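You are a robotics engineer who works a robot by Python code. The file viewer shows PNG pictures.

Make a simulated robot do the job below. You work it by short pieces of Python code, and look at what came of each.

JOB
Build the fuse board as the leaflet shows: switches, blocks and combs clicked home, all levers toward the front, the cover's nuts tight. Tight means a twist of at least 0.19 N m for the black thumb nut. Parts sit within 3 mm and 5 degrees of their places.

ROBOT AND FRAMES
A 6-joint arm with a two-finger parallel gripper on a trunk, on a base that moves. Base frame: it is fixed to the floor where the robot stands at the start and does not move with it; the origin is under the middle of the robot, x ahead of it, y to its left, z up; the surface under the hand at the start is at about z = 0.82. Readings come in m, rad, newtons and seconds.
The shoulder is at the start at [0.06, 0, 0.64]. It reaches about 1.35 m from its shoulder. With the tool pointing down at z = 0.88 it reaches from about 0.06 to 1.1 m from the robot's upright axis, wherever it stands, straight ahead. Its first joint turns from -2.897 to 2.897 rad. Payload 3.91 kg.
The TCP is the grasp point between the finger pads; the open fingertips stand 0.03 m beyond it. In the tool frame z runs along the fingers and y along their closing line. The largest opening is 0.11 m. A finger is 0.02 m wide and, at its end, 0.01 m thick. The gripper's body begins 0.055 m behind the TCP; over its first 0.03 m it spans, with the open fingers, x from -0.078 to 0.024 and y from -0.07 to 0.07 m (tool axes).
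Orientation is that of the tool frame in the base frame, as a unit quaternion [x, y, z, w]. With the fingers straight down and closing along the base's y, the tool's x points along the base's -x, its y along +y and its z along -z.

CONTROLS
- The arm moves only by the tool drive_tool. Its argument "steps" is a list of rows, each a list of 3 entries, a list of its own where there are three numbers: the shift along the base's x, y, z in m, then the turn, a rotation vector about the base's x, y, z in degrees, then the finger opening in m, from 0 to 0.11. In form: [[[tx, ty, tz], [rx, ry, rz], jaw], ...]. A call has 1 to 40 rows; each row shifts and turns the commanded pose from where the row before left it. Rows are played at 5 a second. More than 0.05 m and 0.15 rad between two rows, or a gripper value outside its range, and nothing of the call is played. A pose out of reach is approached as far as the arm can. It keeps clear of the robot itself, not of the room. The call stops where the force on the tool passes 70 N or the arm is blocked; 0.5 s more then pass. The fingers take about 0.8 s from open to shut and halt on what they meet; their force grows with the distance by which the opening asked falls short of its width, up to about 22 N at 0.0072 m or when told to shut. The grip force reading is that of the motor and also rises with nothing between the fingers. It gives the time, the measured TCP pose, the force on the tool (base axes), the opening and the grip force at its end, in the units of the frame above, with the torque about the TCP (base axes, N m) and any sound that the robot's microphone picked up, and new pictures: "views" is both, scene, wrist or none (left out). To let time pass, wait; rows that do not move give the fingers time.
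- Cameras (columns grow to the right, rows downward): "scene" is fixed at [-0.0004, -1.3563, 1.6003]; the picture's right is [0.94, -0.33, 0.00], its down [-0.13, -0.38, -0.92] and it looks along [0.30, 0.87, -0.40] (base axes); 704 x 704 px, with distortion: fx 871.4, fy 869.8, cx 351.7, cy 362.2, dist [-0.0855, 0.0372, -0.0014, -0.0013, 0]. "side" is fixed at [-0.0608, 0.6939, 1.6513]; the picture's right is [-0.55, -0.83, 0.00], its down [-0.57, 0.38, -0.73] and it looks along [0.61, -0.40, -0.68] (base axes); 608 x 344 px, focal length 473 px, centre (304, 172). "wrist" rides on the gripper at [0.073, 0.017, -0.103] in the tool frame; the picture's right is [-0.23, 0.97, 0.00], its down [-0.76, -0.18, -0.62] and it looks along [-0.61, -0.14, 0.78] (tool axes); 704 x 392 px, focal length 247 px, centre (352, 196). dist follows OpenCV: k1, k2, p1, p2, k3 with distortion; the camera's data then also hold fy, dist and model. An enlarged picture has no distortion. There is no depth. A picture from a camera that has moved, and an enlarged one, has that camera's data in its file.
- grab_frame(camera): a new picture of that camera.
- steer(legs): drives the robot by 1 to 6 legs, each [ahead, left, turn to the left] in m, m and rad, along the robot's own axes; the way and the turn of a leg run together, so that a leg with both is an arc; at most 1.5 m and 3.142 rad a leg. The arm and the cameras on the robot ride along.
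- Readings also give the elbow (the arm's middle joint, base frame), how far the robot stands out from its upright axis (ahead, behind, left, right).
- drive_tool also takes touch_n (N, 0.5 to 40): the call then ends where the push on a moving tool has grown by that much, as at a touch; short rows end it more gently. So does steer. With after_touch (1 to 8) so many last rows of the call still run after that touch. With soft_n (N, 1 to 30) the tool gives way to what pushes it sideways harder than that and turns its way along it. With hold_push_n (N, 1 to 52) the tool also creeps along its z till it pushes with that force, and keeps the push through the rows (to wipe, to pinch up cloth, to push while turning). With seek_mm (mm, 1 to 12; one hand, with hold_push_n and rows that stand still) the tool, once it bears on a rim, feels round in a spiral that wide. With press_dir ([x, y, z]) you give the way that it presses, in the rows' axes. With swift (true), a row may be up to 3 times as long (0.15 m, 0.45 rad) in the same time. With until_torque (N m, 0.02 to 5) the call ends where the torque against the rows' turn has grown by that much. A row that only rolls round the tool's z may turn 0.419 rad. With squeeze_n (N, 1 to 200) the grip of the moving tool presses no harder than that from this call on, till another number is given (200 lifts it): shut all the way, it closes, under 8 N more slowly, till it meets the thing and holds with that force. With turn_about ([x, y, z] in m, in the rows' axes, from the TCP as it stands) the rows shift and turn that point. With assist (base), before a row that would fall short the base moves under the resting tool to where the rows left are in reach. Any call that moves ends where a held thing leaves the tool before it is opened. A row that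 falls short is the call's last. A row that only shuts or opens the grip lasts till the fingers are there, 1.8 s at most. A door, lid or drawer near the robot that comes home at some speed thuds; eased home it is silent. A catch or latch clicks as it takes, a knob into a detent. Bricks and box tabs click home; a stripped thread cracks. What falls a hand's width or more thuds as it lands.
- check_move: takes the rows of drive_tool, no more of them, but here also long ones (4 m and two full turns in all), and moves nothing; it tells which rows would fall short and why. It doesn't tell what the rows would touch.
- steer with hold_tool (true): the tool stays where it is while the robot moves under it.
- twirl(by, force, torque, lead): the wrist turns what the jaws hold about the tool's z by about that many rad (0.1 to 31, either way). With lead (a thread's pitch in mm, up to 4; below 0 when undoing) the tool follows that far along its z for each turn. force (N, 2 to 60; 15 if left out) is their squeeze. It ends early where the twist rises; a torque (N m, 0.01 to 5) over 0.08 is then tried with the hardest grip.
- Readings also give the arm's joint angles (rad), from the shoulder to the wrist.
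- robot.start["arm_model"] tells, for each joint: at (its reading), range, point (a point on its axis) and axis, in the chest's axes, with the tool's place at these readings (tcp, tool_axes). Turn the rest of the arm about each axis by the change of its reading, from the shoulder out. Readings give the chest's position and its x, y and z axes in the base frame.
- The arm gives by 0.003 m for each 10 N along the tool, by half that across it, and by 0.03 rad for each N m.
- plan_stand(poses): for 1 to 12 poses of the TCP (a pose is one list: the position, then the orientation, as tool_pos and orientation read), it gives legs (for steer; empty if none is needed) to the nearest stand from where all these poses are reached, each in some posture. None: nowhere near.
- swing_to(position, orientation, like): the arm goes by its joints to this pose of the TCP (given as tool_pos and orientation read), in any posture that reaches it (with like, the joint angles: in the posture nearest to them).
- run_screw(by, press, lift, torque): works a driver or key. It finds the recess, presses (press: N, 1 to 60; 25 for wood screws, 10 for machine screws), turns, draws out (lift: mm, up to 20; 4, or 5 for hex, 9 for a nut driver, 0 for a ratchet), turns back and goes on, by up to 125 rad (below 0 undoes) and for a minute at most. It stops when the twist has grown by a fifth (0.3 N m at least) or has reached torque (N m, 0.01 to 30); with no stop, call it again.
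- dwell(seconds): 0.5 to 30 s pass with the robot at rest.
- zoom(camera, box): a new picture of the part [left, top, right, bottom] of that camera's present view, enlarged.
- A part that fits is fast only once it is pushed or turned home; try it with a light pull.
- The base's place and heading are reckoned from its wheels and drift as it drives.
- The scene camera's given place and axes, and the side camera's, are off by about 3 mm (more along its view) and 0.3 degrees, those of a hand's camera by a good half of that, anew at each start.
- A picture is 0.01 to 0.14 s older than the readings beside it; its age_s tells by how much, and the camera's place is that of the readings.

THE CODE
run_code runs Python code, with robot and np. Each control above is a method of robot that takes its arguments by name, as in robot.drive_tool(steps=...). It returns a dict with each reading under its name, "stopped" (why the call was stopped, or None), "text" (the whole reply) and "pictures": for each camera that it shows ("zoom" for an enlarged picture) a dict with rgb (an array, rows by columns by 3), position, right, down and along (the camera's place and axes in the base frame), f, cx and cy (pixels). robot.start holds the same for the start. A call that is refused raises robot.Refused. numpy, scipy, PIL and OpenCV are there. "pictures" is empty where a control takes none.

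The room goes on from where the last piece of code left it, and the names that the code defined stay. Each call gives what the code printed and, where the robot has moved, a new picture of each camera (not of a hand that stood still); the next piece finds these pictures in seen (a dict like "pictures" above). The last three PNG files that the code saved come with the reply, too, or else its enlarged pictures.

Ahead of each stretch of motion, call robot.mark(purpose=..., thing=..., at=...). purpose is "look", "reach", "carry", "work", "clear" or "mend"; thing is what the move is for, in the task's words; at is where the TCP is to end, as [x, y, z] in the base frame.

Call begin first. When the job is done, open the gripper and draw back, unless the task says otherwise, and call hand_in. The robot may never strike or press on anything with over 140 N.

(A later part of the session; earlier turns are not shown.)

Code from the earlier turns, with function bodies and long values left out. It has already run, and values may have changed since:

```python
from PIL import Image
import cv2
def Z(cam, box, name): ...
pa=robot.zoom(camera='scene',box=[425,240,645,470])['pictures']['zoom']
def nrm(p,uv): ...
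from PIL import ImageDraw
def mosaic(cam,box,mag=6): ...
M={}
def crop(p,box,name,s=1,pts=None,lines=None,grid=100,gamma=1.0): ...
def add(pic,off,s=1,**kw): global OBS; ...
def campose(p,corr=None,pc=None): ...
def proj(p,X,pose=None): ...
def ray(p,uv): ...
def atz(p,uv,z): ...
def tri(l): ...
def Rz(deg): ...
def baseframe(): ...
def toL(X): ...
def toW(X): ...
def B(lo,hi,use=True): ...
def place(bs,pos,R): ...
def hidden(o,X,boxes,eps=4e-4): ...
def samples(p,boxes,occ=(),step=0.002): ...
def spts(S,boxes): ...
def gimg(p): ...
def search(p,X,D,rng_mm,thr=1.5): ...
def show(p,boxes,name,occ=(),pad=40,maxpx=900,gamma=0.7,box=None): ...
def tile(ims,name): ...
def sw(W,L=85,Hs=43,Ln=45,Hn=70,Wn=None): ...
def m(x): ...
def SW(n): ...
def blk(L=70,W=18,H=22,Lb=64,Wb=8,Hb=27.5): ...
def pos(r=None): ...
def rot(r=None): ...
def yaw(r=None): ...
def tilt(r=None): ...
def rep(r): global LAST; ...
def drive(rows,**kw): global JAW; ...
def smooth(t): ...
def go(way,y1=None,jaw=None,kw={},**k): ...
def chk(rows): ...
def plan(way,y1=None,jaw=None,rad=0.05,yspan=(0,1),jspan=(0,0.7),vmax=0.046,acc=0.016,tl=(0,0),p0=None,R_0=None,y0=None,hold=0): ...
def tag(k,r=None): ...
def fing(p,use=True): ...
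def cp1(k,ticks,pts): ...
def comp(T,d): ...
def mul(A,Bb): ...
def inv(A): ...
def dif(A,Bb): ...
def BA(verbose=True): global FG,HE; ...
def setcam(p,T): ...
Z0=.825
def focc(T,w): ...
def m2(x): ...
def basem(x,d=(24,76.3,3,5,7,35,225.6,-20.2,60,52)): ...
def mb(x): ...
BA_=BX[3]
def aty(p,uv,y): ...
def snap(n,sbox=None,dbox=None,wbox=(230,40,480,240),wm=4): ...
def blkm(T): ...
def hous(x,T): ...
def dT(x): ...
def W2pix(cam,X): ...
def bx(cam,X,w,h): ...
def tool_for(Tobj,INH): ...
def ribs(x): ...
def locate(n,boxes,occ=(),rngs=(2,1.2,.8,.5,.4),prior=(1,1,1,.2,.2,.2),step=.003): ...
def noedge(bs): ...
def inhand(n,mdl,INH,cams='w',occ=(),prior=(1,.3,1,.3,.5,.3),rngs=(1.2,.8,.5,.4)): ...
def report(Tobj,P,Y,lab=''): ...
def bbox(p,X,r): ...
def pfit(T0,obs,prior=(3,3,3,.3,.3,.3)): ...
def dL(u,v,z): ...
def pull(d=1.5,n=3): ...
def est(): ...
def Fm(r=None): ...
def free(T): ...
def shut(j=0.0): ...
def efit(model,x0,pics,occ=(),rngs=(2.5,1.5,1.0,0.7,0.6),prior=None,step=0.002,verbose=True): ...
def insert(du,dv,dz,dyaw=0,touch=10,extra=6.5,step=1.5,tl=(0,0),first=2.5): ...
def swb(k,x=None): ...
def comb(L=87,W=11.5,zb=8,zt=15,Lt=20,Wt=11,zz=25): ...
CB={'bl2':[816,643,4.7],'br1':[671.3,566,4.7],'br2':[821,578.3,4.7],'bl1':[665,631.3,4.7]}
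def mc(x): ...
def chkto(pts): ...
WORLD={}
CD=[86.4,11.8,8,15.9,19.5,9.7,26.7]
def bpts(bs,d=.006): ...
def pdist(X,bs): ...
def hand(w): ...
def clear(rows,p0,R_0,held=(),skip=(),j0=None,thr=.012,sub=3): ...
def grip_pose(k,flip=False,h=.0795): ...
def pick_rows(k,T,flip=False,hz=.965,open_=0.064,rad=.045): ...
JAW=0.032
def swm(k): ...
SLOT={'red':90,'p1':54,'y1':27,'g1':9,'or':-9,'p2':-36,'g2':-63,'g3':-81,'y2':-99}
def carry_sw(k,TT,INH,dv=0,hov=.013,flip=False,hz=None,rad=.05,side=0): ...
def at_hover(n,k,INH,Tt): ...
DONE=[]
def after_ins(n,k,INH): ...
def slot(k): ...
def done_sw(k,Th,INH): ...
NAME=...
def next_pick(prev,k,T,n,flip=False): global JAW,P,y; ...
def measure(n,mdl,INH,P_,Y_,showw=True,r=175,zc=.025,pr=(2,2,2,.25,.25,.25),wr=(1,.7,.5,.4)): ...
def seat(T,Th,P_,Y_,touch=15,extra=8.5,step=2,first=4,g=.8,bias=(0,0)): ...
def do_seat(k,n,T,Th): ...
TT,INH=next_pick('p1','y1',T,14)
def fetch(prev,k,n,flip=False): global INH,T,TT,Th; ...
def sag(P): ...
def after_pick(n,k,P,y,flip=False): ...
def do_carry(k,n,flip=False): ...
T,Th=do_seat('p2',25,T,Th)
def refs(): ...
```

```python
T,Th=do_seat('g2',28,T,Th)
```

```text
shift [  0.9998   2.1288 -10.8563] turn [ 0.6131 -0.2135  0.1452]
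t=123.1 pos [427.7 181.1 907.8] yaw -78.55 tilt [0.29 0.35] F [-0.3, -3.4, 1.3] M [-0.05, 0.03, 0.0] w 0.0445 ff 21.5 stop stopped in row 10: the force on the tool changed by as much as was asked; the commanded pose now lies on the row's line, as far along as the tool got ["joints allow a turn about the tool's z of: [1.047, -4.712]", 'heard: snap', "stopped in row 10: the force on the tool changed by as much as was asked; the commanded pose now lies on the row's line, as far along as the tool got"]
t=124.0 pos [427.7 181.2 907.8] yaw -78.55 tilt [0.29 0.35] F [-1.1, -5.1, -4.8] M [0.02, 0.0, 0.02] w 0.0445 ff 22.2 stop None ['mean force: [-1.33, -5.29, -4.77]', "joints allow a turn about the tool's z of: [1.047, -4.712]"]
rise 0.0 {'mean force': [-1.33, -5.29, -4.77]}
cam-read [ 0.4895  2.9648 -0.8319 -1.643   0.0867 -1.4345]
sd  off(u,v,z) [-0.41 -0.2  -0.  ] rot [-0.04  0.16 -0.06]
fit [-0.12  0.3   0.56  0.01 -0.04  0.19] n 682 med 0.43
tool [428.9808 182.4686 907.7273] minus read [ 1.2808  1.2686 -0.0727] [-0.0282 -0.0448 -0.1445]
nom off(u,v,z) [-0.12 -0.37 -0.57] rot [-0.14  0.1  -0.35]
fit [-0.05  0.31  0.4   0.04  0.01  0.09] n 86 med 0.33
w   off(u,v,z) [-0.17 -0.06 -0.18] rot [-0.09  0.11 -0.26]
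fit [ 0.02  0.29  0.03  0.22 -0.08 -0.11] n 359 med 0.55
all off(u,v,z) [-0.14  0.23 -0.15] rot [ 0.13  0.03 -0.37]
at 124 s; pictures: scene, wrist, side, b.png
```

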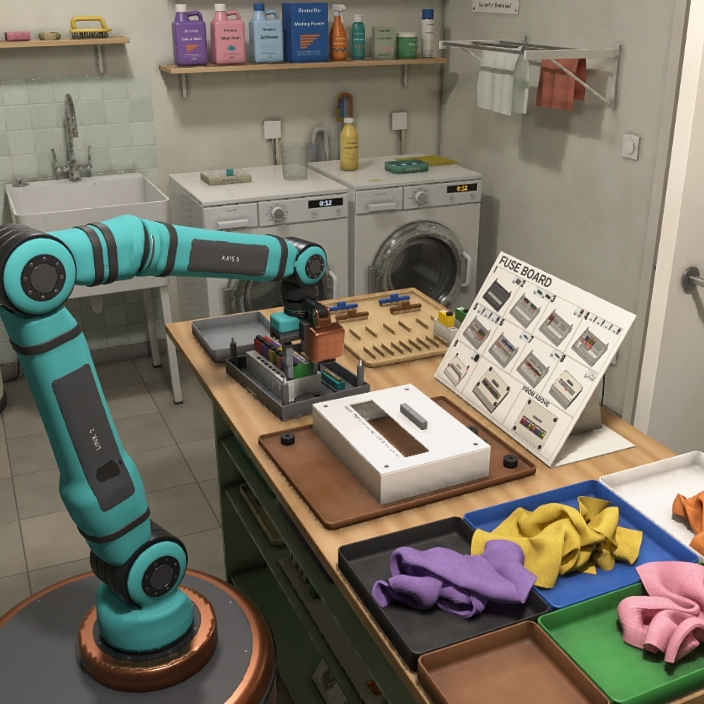

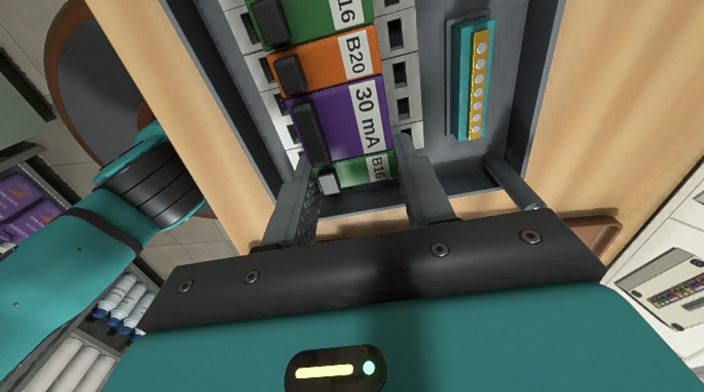

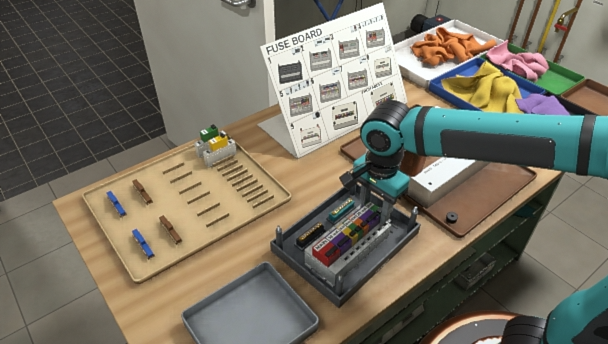

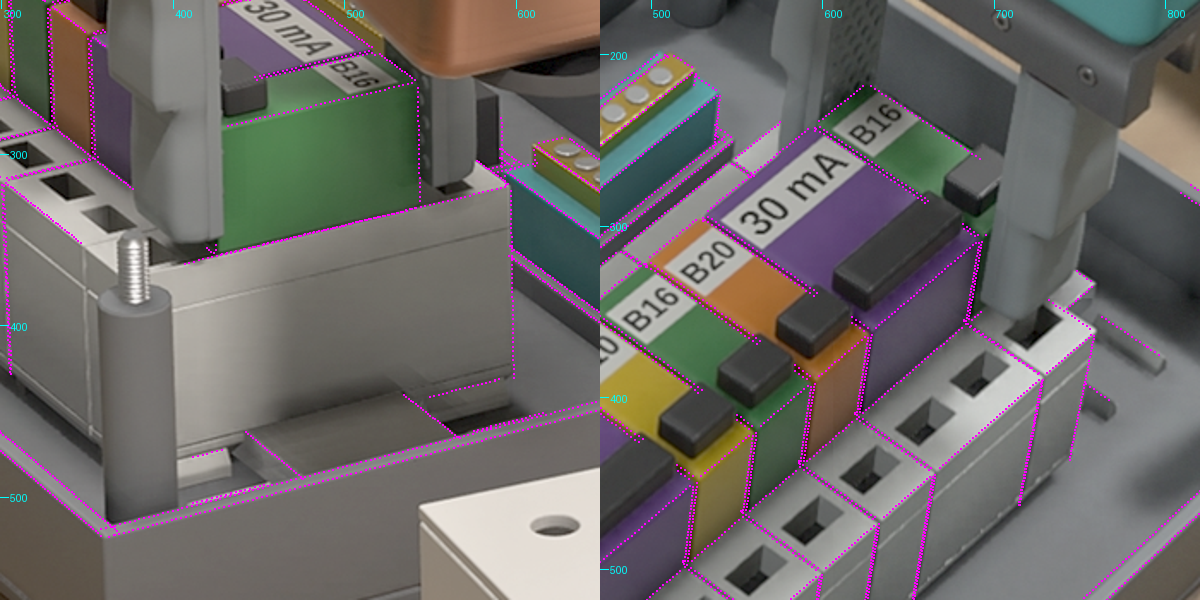

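```python
pa['cam']='scene'
st=robot.start['pictures']['side']; st=dict(st,cam='side')
LBL=tri([(M['s0'],(1494,1637)),(M['d0'],(1370,777))]); LBR=atz(pa,(398,694),LBL[2]); 
LTL=tri([(pa,(246,37)),(st,(260.5,46))]); print(LBL,LBR,LTL,tri([(pa,(398,694)),(M['d0'],(2031,438))]))
e1=LBR-LBL; e2=LTL-LBL; a1=e1/np.linalg.norm(e1); a2=e2-a1*(e2@a1); h2=np.linalg.norm(a2); a2/=h2
WORLD['leaflet']=[dict(c=LBL+e1/2+a2*h2/2,h=np.array([np.linalg.norm(e1)/2+.004,h2/2,.004]),R=np.stack([a1,a2,np.cross(a1,a2)],1),use=False)]
fetch('g2','g3',29)
```

```text
[0.7255 0.192  0.8233] [ 0.7611 -0.2286  0.8233] [0.8748 0.2015 1.0854] [ 0.7607 -0.2288  0.8232]
clearance {'p2': (8.5, 1), 'g2': (8.3, 1), 'g3': (6.2, 17)} of 18
t=125.5 pos [428.2 182.5 908. ] yaw -78.55 tilt [0.29 0.35] F [0.7, -0.1, -0.1] M [0.02, 0.0, 0.0] w 0.0625 ff 0.1 stop None ['mean force: [0.08, -0.77, -0.07]', "joints allow a turn about the tool's z of: [1.047, -4.712]"]
t=130.3 pos [881.  366.4 904.9] yaw 4.81 tilt [0.44 0.36] F [0.0, 1.1, 2.5] M [0.07, -0.03, -0.04] w 0.0446 ff 21.6 stop None ["joints allow a turn about the tool's z of: [2.618, -3.316]"]
cam-read [ 1.4003 -0.7542 -0.4018  2.6867 -2.5232  2.35  ]
fit [-0.28  0.82  0.46 -0.24  0.33 -0.11] n 206 med 0.55
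fit [ 0.93 -0.61  0.07 -0.02  0.04 -0.12] n 227 med 0.81
inhand [ 3.1558 -0.2811 79.6612] tool [880.8138 367.0755 904.7189] err [0.2439 0.2128 0.2189] vs read [ 0.4786  1.1116 -0.3828]
clearance {'g2': (2.9, 19), 'base': (7.2, 19)} of 20
t=134.9 pos [433.5 161.5 919.9] yaw -78.39 tilt [-0.34  0.13] F [0.0, 0.4, -0.9] M [0.0, 0.0, -0.03] w 0.0446 ff 21.7 stop None ["joints allow a turn about the tool's z of: [1.222, -4.712]"]
cam-read [-0.6062 -0.2114 -0.8757  0.8078 -0.1048  3.5727]
sd  off(u,v,z) [-1.38 -3.69 11.76] rot [-0.5   0.53 -0.36]
fit [-0.32  0.19  0.49  0.04 -0.09  0.21] n 576 med 0.43
tool [432.7402 161.4234 919.952 ] minus read [-0.7598 -0.0766  0.052 ] [-0.1065  0.0374 -0.3172]
nom off(u,v,z) [-1.23 -4.14 11.27] rot [-0.64  0.58 -0.49]
fit [-0.12  0.28  0.16  0.07  0.14  0.01] n 130 med 0.36
w   off(u,v,z) [-1.34 -3.85 11.43] rot [-0.57  0.72 -0.48]
fit [-0.01  0.14  0.3   0.03 -0.07  0.09] n 438 med 0.48
all off(u,v,z) [-1.35 -3.71 11.73] rot [-0.54  0.65 -0.38]
at 135 s; pictures: scene, wrist, side, c.png, a.png, b.png
```

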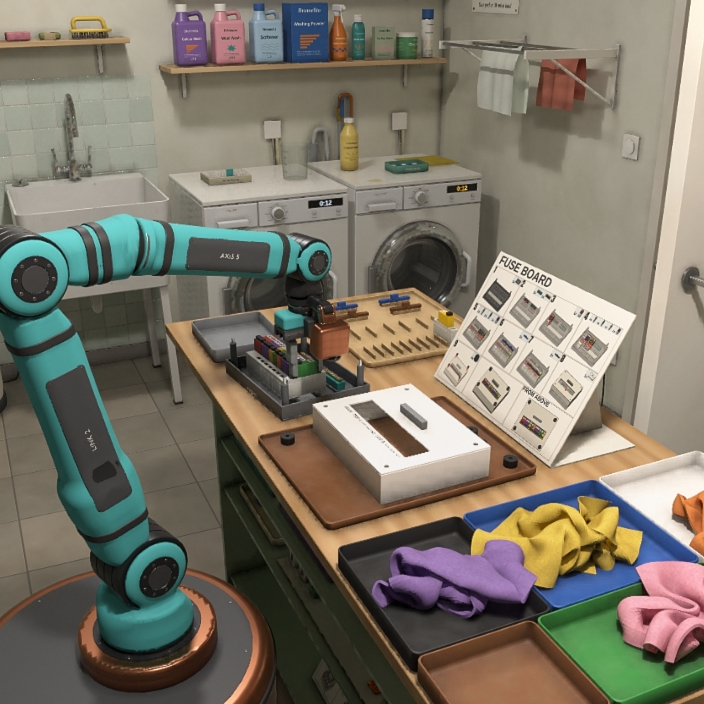

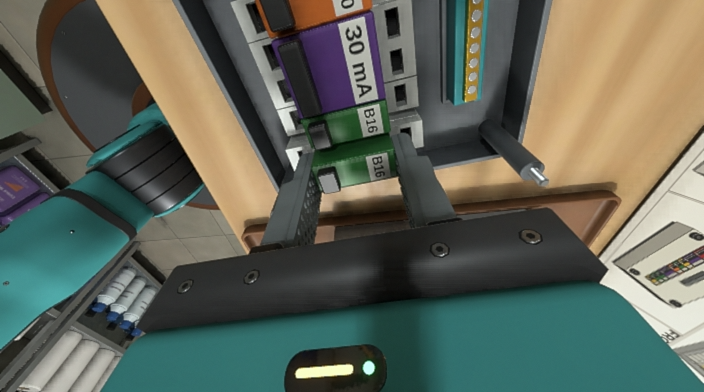

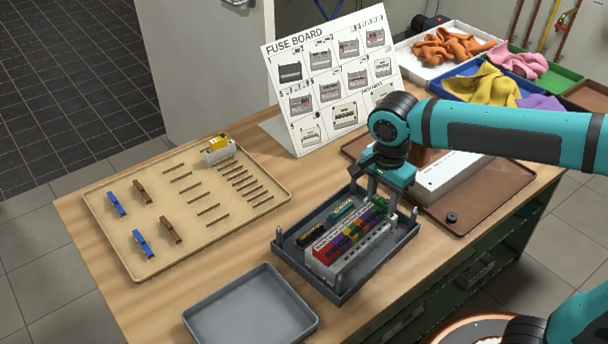

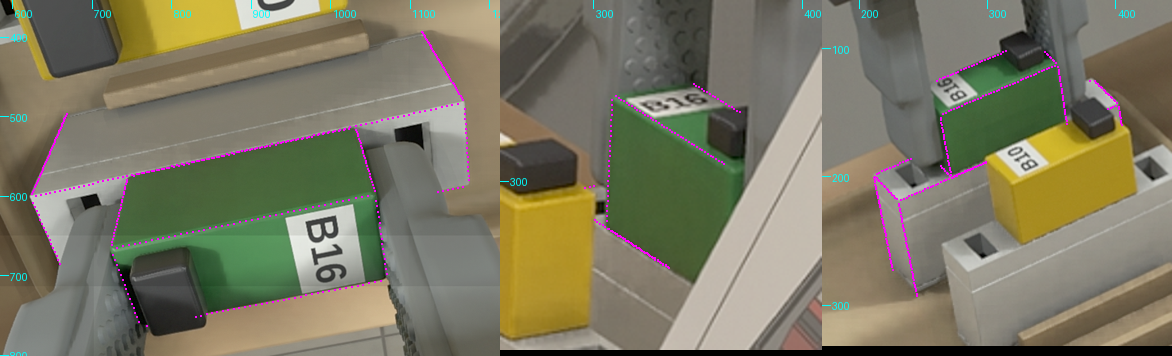

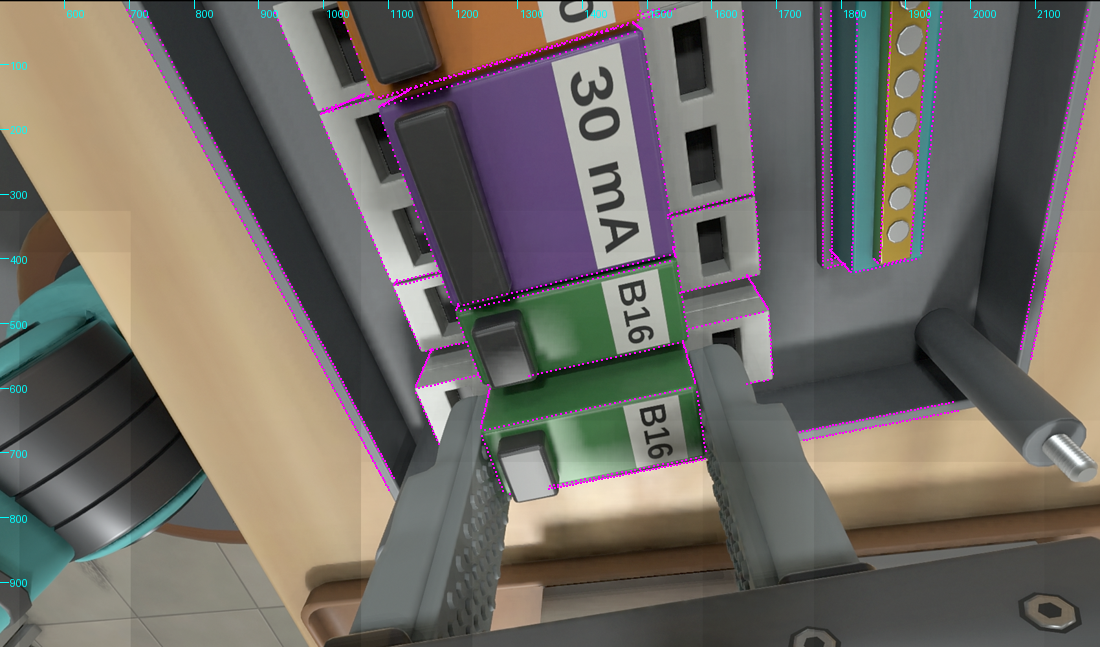

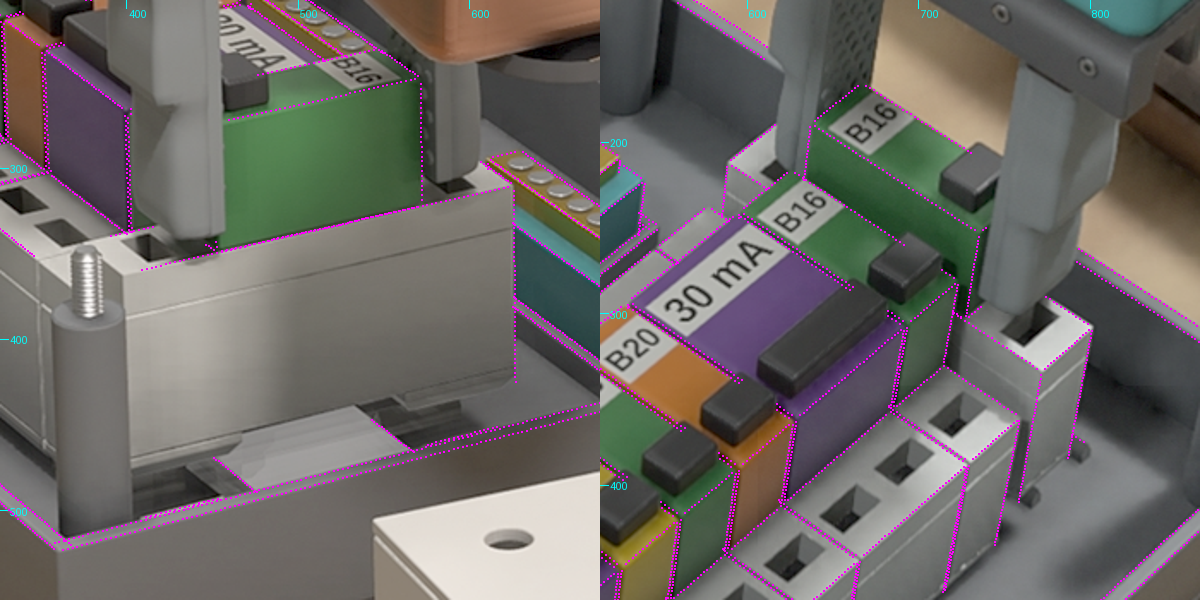

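```python
T,Th=do_seat('g3',31,T,Th)
```

```text
shift [  0.6514   3.121  -11.7415] turn [ 0.4294 -0.5183  0.3069]
t=137.7 pos [432.3 164.4 908.5] yaw -77.98 tilt [ 0.09 -0.07] F [-4.9, -1.2, -0.2] M [0.03, -0.07, -0.05] w 0.0446 ff 21.9 stop stopped in row 11: the force on the tool changed by as much as was asked; the commanded pose now lies on the row's line, as far along as the tool got ["joints allow a turn about the tool's z of: [1.222, -4.712]", 'heard: snap', "stopped in row 11: the force on the tool changed by as much as was asked; the commanded pose now lies on the row's line, as far along as the tool got"]
t=138.5 pos [432.3 164.4 908.5] yaw -77.98 tilt [ 0.09 -0.07] F [-7.4, -3.8, -2.5] M [0.0, -0.11, 0.01] w 0.0446 ff 21.7 stop None ['mean force: [-6.03, -3.71, -2.09]', "joints allow a turn about the tool's z of: [1.222, -4.712]"]
rise 0.0 {'mean force': [-6.03, -3.71, -2.09]}
cam-read [-1.1585  2.0376 -1.1742 -0.5995  0.2221  2.3411]
sd  off(u,v,z) [-0.34 -0.28  0.02] rot [-0.08  0.16  0.2 ]
fit [-0.21  0.17  0.61  0.09 -0.08  0.18] n 596 med 0.4
tool [432.7219 164.47   908.0673] minus read [ 0.4219  0.07   -0.4327] [-0.0841  0.0533 -0.2508]
nom off(u,v,z) [-0.27 -0.59 -0.59] rot [-0.24  0.31 -0.01]
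fit [-0.    0.27  0.28  0.04  0.22 -0.1 ] n 86 med 0.5
w   off(u,v,z) [-0.27 -0.33 -0.32] rot [-0.2   0.53 -0.11]
fit [ 0.01  0.26  0.27  0.15 -0.19  0.09] n 370 med 0.67
all off(u,v,z) [-0.26 -0.06 -0.05] rot [-0.05  0.34 -0.02]
at 139 s; pictures: scene, wrist, side, b.png
```

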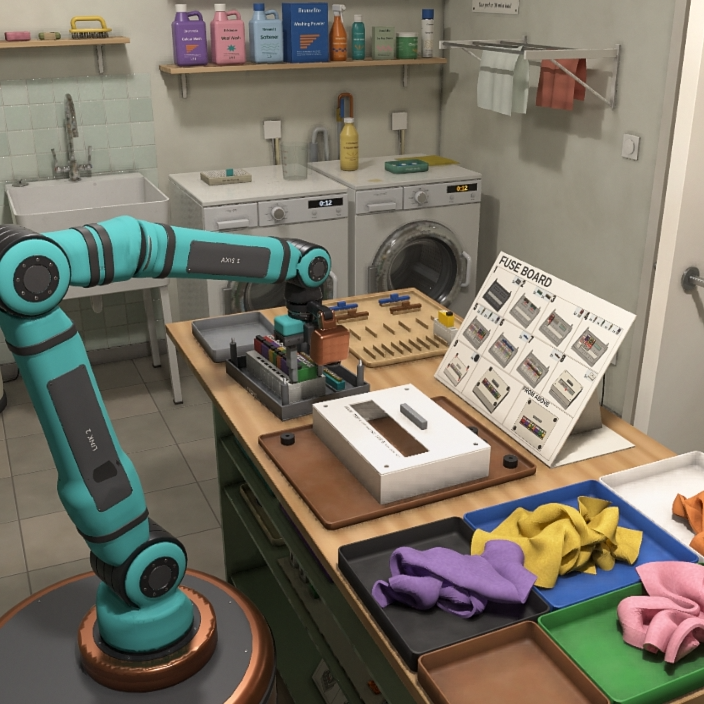

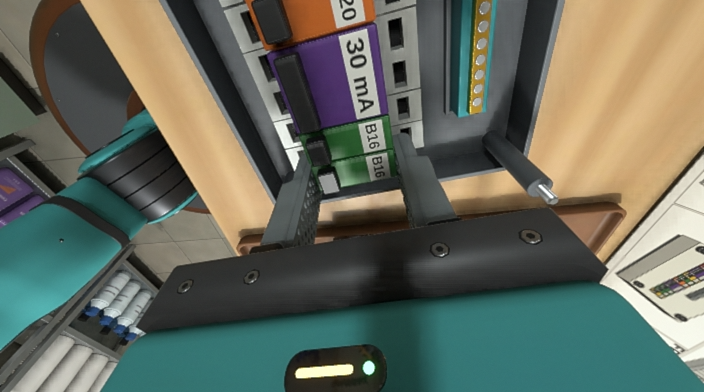

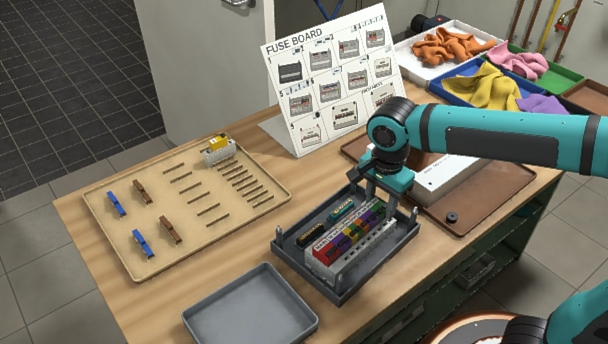

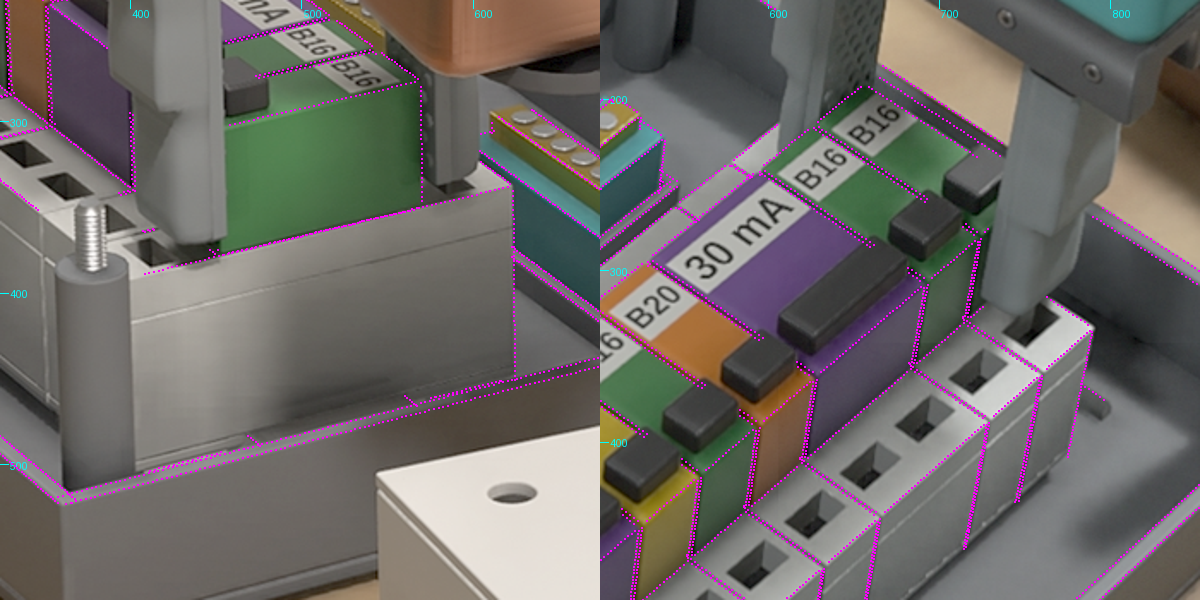

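```python
fetch('g3','y2',32)
```

```text
clearance {'g2': (8.0, 1), 'g3': (7.4, 1), 'y2': (6.2, 17)} of 18
t=139.9 pos [432.6 165.3 907.9] yaw -77.98 tilt [ 0.09 -0.07] F [-0.8, 0.5, -0.5] M [0.02, -0.01, 0.0] w 0.0625 ff 0.1 stop None ['mean force: [-0.54, -1.1, 0.06]', "joints allow a turn about the tool's z of: [1.222, -4.712]"]
t=144.8 pos [832.2 365.  903.7] yaw 3.67 tilt [0.34 0.24] F [0.8, -1.0, 1.5] M [0.03, -0.03, 0.0] w 0.0445 ff 22.3 stop None ["joints allow a turn about the tool's z of: [2.618, -3.316]"]
cam-read [-1.0344 -1.4981 -1.4125  0.1505  0.6951  1.5973]
fit [-0.29  0.46  0.29 -0.12  0.32  0.02] n 204 med 0.36
fit [ 0.97 -0.69  0.23  0.06 -0.01 -0.39] n 356 med 0.81
inhand [ 1.4773 -0.2898 79.1062] tool [833.3085 365.3165 904.3287] err [-1.1889  2.2228 -0.1713] vs read [ 0.5415  1.035  -0.071 ]
clearance {'g3': (3.0, 18), 'base': (7.2, 18)} of 19
t=149.7 pos [438.4 144.4 919. ] yaw -78.07 tilt [-0.02  0.16] F [0.1, -0.2, -0.5] M [0.0, -0.01, 0.0] w 0.0445 ff 22.3 stop None ["joints allow a turn about the tool's z of: [1.222, -4.712]"]
cam-read [-2.0478 -0.1559 -2.2123  0.0643 -0.9732  0.7327]
sd  off(u,v,z) [ 0.49 -5.72 11.42] rot [-0.26  0.49  0.39]
fit [ 0.03  0.04  0.29  0.02 -0.18  0.16] n 461 med 0.37
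tool [438.0902 143.7285 919.234 ] minus read [-0.3098 -0.6715  0.234 ] [-0.2134 -0.0207 -0.1852]
nom off(u,v,z) [ 0.5  -5.94 11.12] rot [-0.32  0.51  0.1 ]
fit [-0.05  0.11  0.2  -0.    0.07  0.15] n 148 med 0.25
w   off(u,v,z) [ 0.45 -5.84 11.32] rot [-0.32  0.57  0.25]
fit [ 0.01  0.03  0.09 -0.03 -0.02  0.11] n 506 med 0.39
all off(u,v,z) [ 0.46 -5.81 11.41] rot [-0.35  0.55  0.36]
at 150 s; pictures: scene, wrist, side, c.png, a.png, b.png
```

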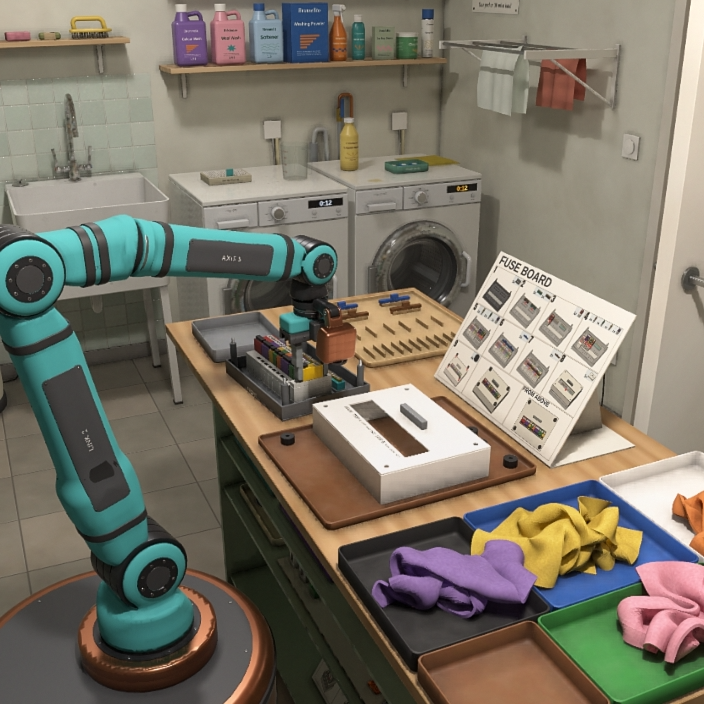

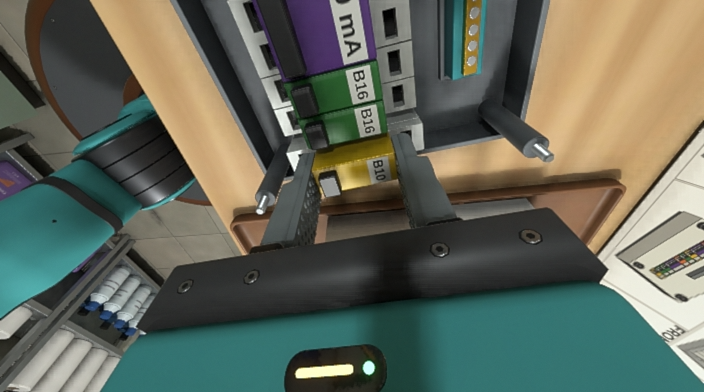

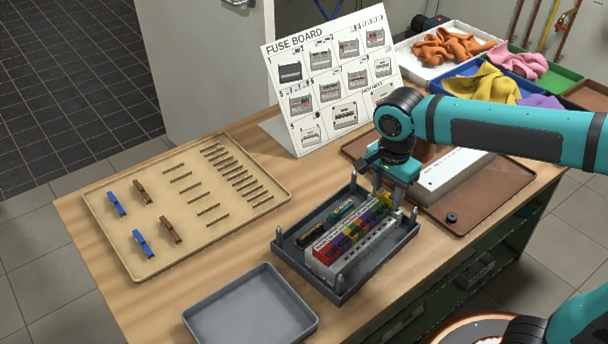

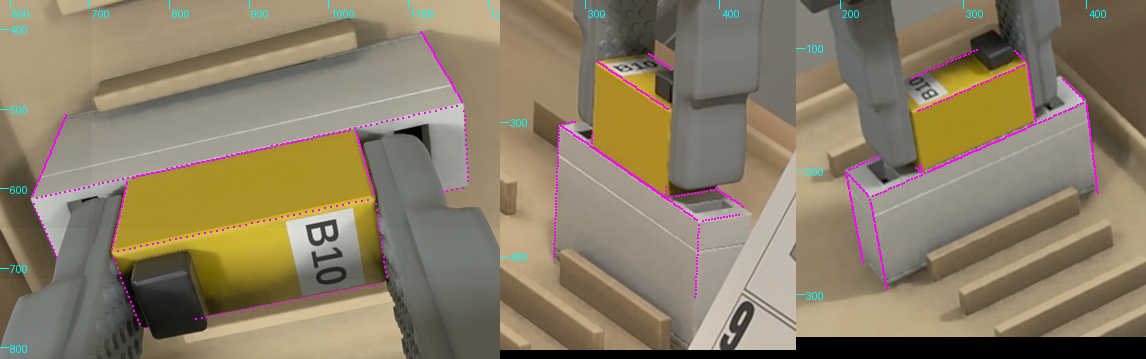

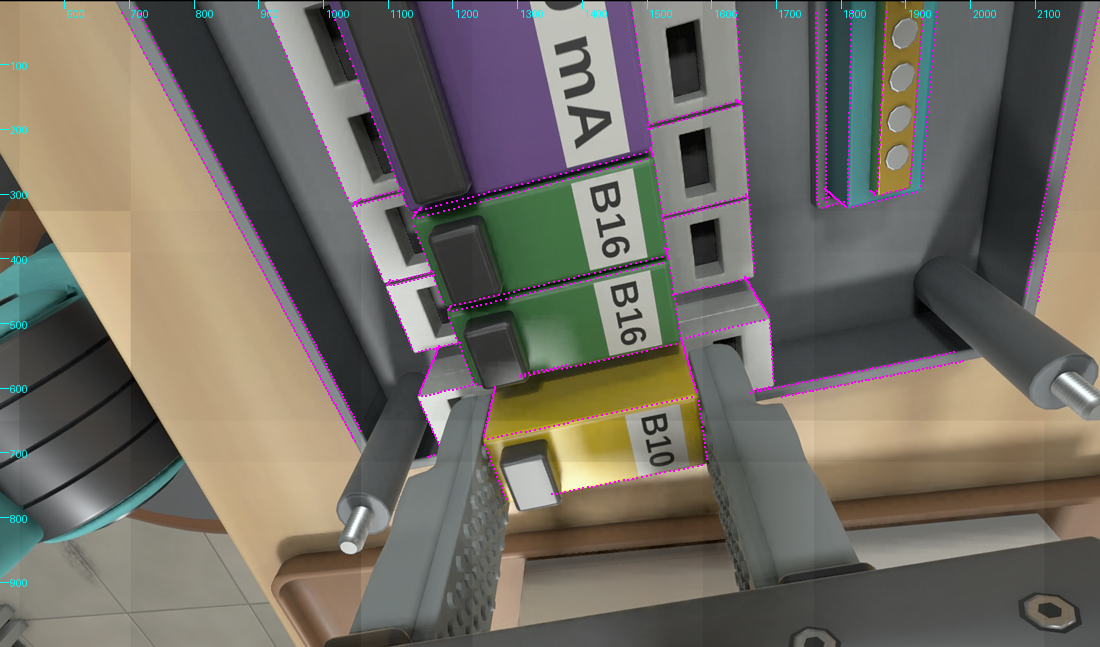

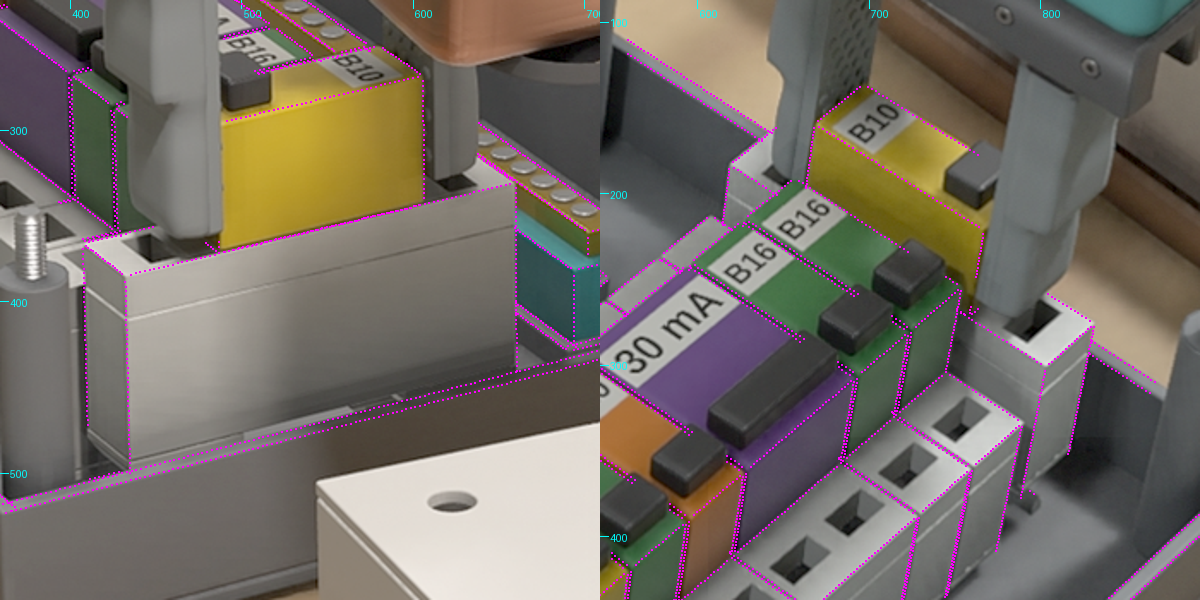

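```python
T,Th=do_seat('y2',34,T,Th)
# top-down rectified views of the shoulders from earlier wrist pictures
def rectify(p,u0,u1,v0,v1,z,ppm=10):
    U,V=np.meshgrid(np.arange(u0,u1,1/ppm),np.arange(v1,v0,-1/ppm))
    X=toW(np.stack([U,V,np.full_like(U,z)],-1)/1e3); uv=proj(p,X).astype(np.float32)-.5
    im=Image.fromarray(cv2.remap(p['rgb'],uv[...,0],uv[...,1],cv2.INTER_CUBIC)); d=ImageDraw.Draw(im)
    for u in range(int(np.ceil(u0/5))*5,int(u1),5): d.line([((u-u0)*ppm,0),((u-u0)*ppm,8)],fill=(255,0,255)); d.text(((u-u0)*ppm+2,8),str(u),fill=(255,0,255))
    for v in range(int(np.ceil(v0/9))*9,int(v1),9): d.line([(0,(v1-v)*ppm),(8,(v1-v)*ppm)],fill=(255,0,255)); d.text((10,(v1-v)*ppm-5),str(v),fill=(255,0,255))
    return im
tile([rectify(M['w22'],-5,30,-5,80,872.1),rectify(M['w34'],-5,30,-95,-10,872.1),rectify(M['w34'],-70,-35,-95,-10,872.1),rectify(M['d34'],-70,-35,-5,80,872.1),rectify(M['d34'],-70,-35,-95,-10,872.1)],'a.png')
```

```text
shift [ -1.0802   5.4149 -11.4112] turn [ 0.2826 -0.4426 -0.2865]
t=152.2 pos [436.1 148.3 908.2] yaw -78.39 tilt [ 0.19 -0.31] F [1.0, -2.4, 1.8] M [-0.07, -0.12, 0.01] w 0.0445 ff 22.2 stop stopped in row 10: the force on the tool changed by as much as was asked; the commanded pose now lies on the row's line, as far along as the tool got ["joints allow a turn about the tool's z of: [1.222, -4.712]", 'heard: snap', "stopped in row 10: the force on the tool changed by as much as was asked; the commanded pose now lies on the row's line, as far along as the tool got"]
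t=153.1 pos [436.  148.3 908.2] yaw -78.39 tilt [ 0.03 -0.32] F [2.1, -7.0, -6.4] M [-0.04, -0.08, -0.05] w 0.0445 ff 21.9 stop None ['mean force: [2.38, -6.13, -4.45]', "joints allow a turn about the tool's z of: [1.222, -4.712]"]
rise 0.0 {'mean force': [2.38, -6.13, -4.45]}
cam-read [-1.0591 -0.2305 -0.4307  0.7484  0.707   2.6254]
sd  off(u,v,z) [-0.45 -0.25 -0.04] rot [-0.13 -0.01  0.09]
fit [-0.04  0.39  0.39  0.07 -0.09  0.1 ] n 491 med 0.43
tool [435.7854 148.7582 907.6803] minus read [-0.2146  0.4582 -0.5197] [-0.0887  0.0726 -0.1713]
nom off(u,v,z) [-0.15 -0.43 -0.43] rot [-0.23  0.09 -0.21]
fit [-0.01  0.22  0.27  0.02  0.04  0.09] n 88 med 0.2
w   off(u,v,z) [-0.16 -0.2  -0.15] rot [-0.21  0.13 -0.12]
fit [-0.09  0.12  0.02  0.08 -0.14  0.04] n 382 med 0.49
all off(u,v,z) [-0.25 -0.08 -0.14] rot [-0.13 -0.01 -0.08]
at 153 s; pictures: scene, wrist, side, b.png, a.png
```

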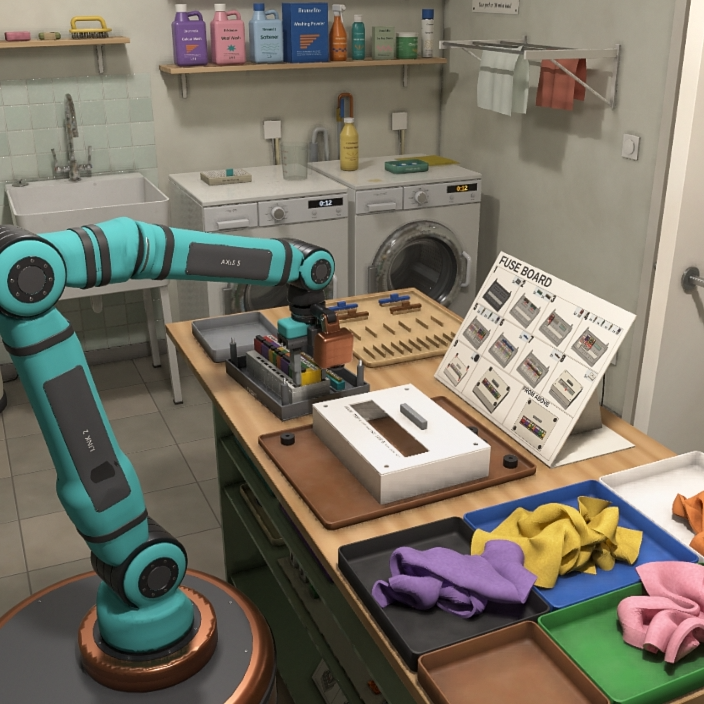

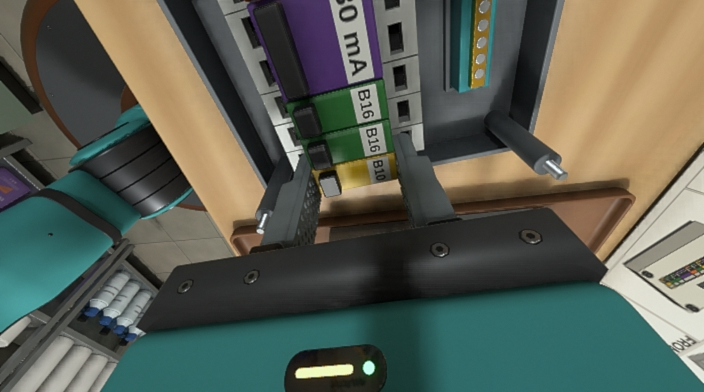

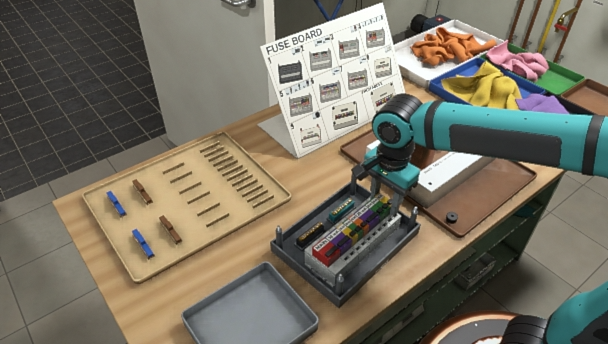

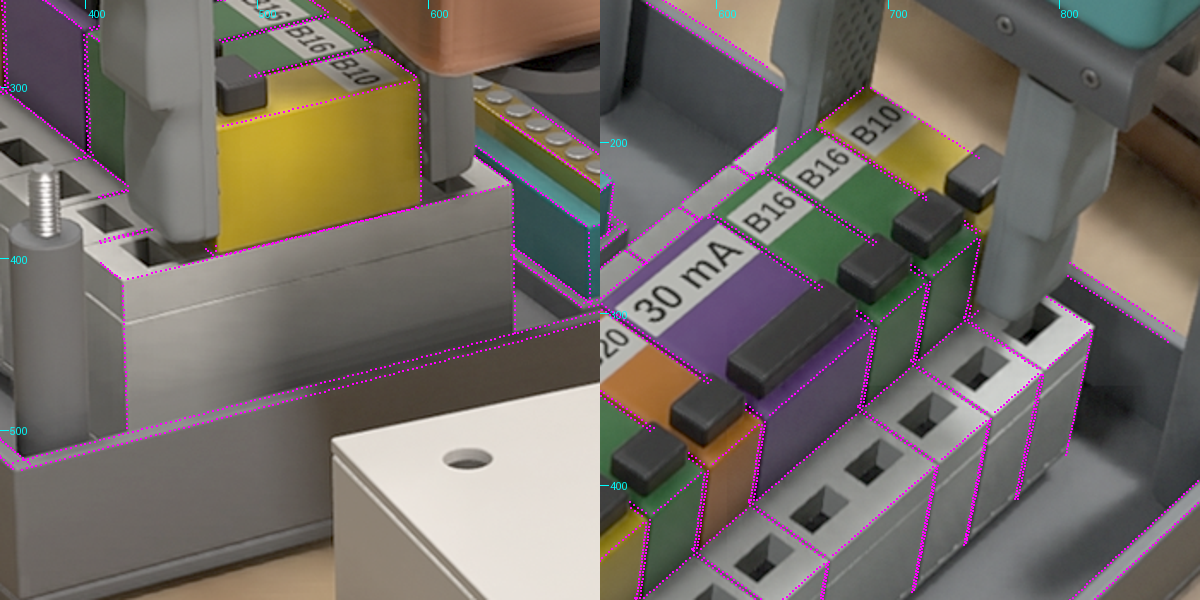

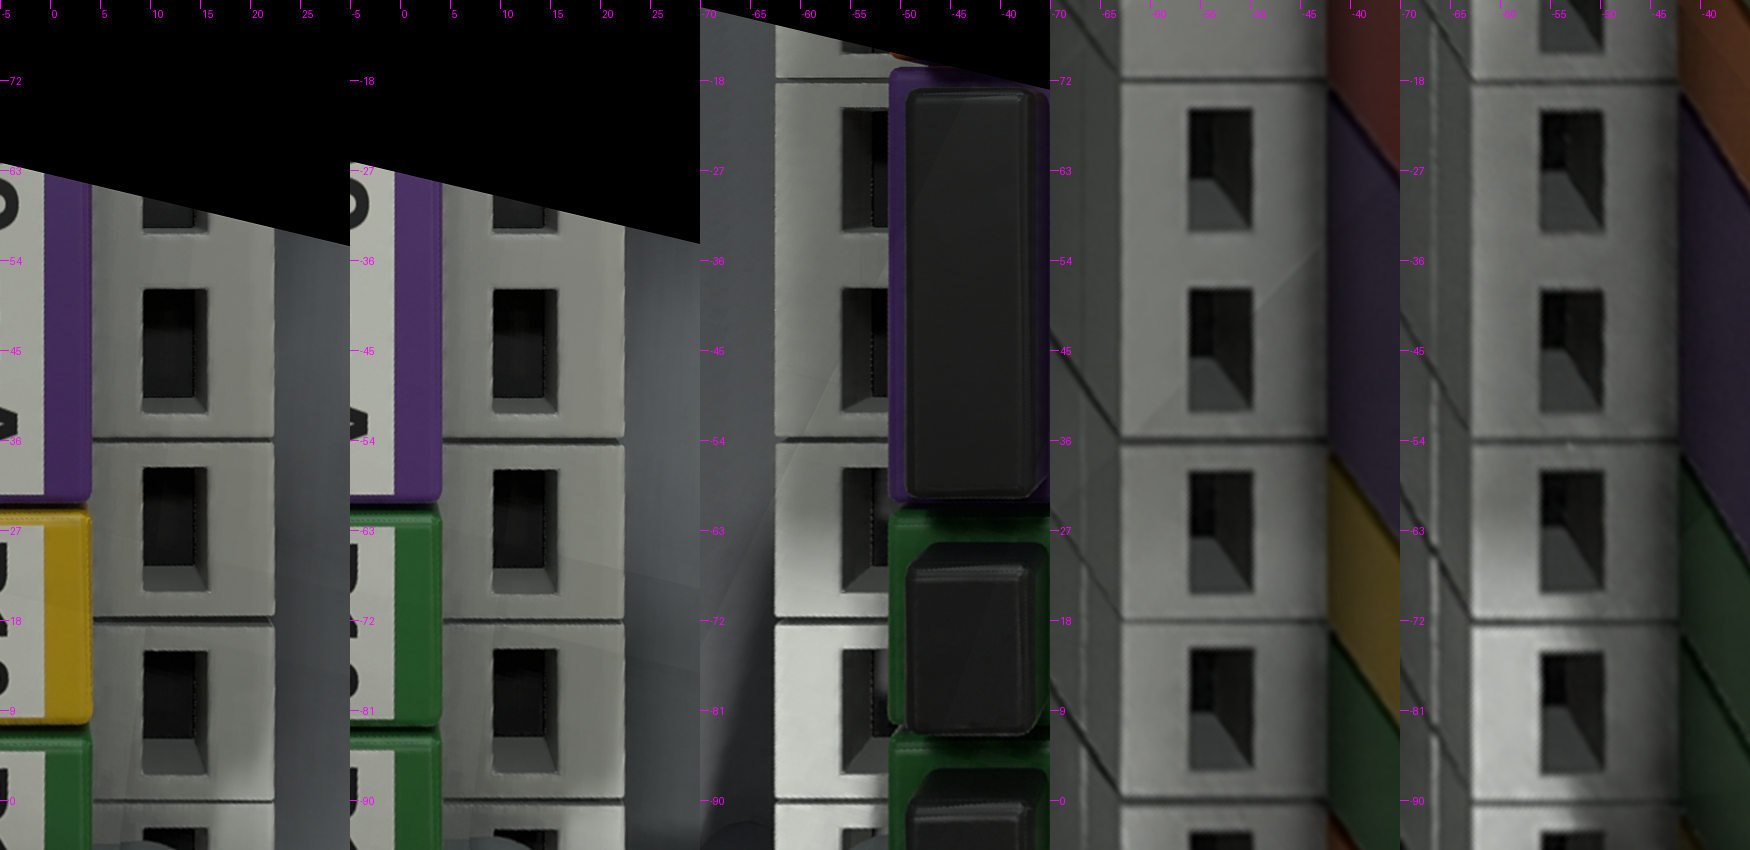

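```python
T=done_sw('y2',Th,INH)
def combm(T): return place(comb(*CD),T[0],T[1])
CT={'bl1':(12.45,27),'bl2':(12.45,-63),'br1':(-52.65,27),'br2':(-52.65,-63)}
def ctarget(k): return toW([CT[k][0]/1e3,CT[k][1]/1e3,.8642])
for k in CT: NAME[k]='blue comb' if k[1]=='l' else 'brown comb'
def cgrip(k,y):
    x=CB[k]; off=.0033 if k[1]=='l' else -.0033   # along the tool's -x
    return np.array([x[0]/1e3,x[1]/1e3,Z0+.0159+.0012+.03])+Rz(y)@[off,0,0]
def comb_hover(prev,k,T,n,y,jrel):
    global JAW
    j=JAW; JAW=jrel; p=free(T); P=cgrip(k,y)+[0,0,.016]; G=P-(sag(P)-sag(p))
    rows=plan([[p[0],p[1],.975],[G[0],G[1],.945],G],y,.034,p0=p,R_0=T[1],rad=.05,yspan=(.12,.82),jspan=(.2,.7))
    c=clear(rows,p,T[1]); chk(rows); JAW=j
    assert min([v[0] for kk,v in c.items() if kk!=prev or kk in SLOT]+[99])>1.5
    robot.mark(purpose='clear',thing=NAME[prev],at=[p[0],p[1],.96])
    drive(shut(jrel))
    robot.mark(purpose='reach',thing=NAME[k],at=list(cgrip(k,y)))
    drive(rows)
    snap(n,bx('scene',P-[0,0,.04],117,117),bx('side',P-[0,0,.04],101,57),(0,0,704,260))
    ref=sum([WORLD[j] for j in CT if j not in DONE],[])
    Tn=locate(n,ref,rngs=(2.5,1.5,1,.6,.4),prior=(1,1,1,.15,.15,.15),step=.002)
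    print('err',(Tn[0]-P)*1e3)
    tile([show(M['w%s'%n],ref,None,maxpx=1000,box=[600,200,2200,1000])]+[show(M[c+str(n)],WORLD[k],None,maxpx=400) for c in 'sd'],'a.png')
    return Tn
yk=CB['bl1'][2]-90
Tn=comb_hover('y2','bl1',T,35,yk,.058)
```

```text
clearance {'y2': (6.1, 0), 'g3': (6.2, 0), 'bl1': (9.6, 16)} of 17
every row is in reach
t=154.6 pos [435.5 149.1 908.8] yaw -78.39 tilt [ 0.03 -0.32] F [0.6, 0.6, -0.1] M [-0.04, -0.02, 0.0] w 0.0583 ff 0.2 stop None ['mean force: [0.58, -1.09, 0.0]', "joints allow a turn about the tool's z of: [1.222, -4.712]"]
t=158.6 pos [664.4 626.9 886.3] yaw -85.22 tilt [ 0.33 -0.15] F [0.2, 0.3, -0.1] M [-0.01, 0.02, 0.01] w 0.0344 ff 0.1 stop None ["joints allow a turn about the tool's z of: [0.698, -5.236]"]
cam-read [-1.5887  1.2211 -1.206   1.1255 -0.1734  0.3024]
fit [ 1.76 -0.59  1.02 -0.04 -0.1   0.03] n 414 med 0.79
tool [664.3416 627.8615 885.8895] minus read [-0.0584  0.9615 -0.4105] [-0.1011 -0.0174 -0.041 ]
err [-1.0861  0.2463 -2.2105]
at 159 s; pictures: scene, wrist, side, a.png
```

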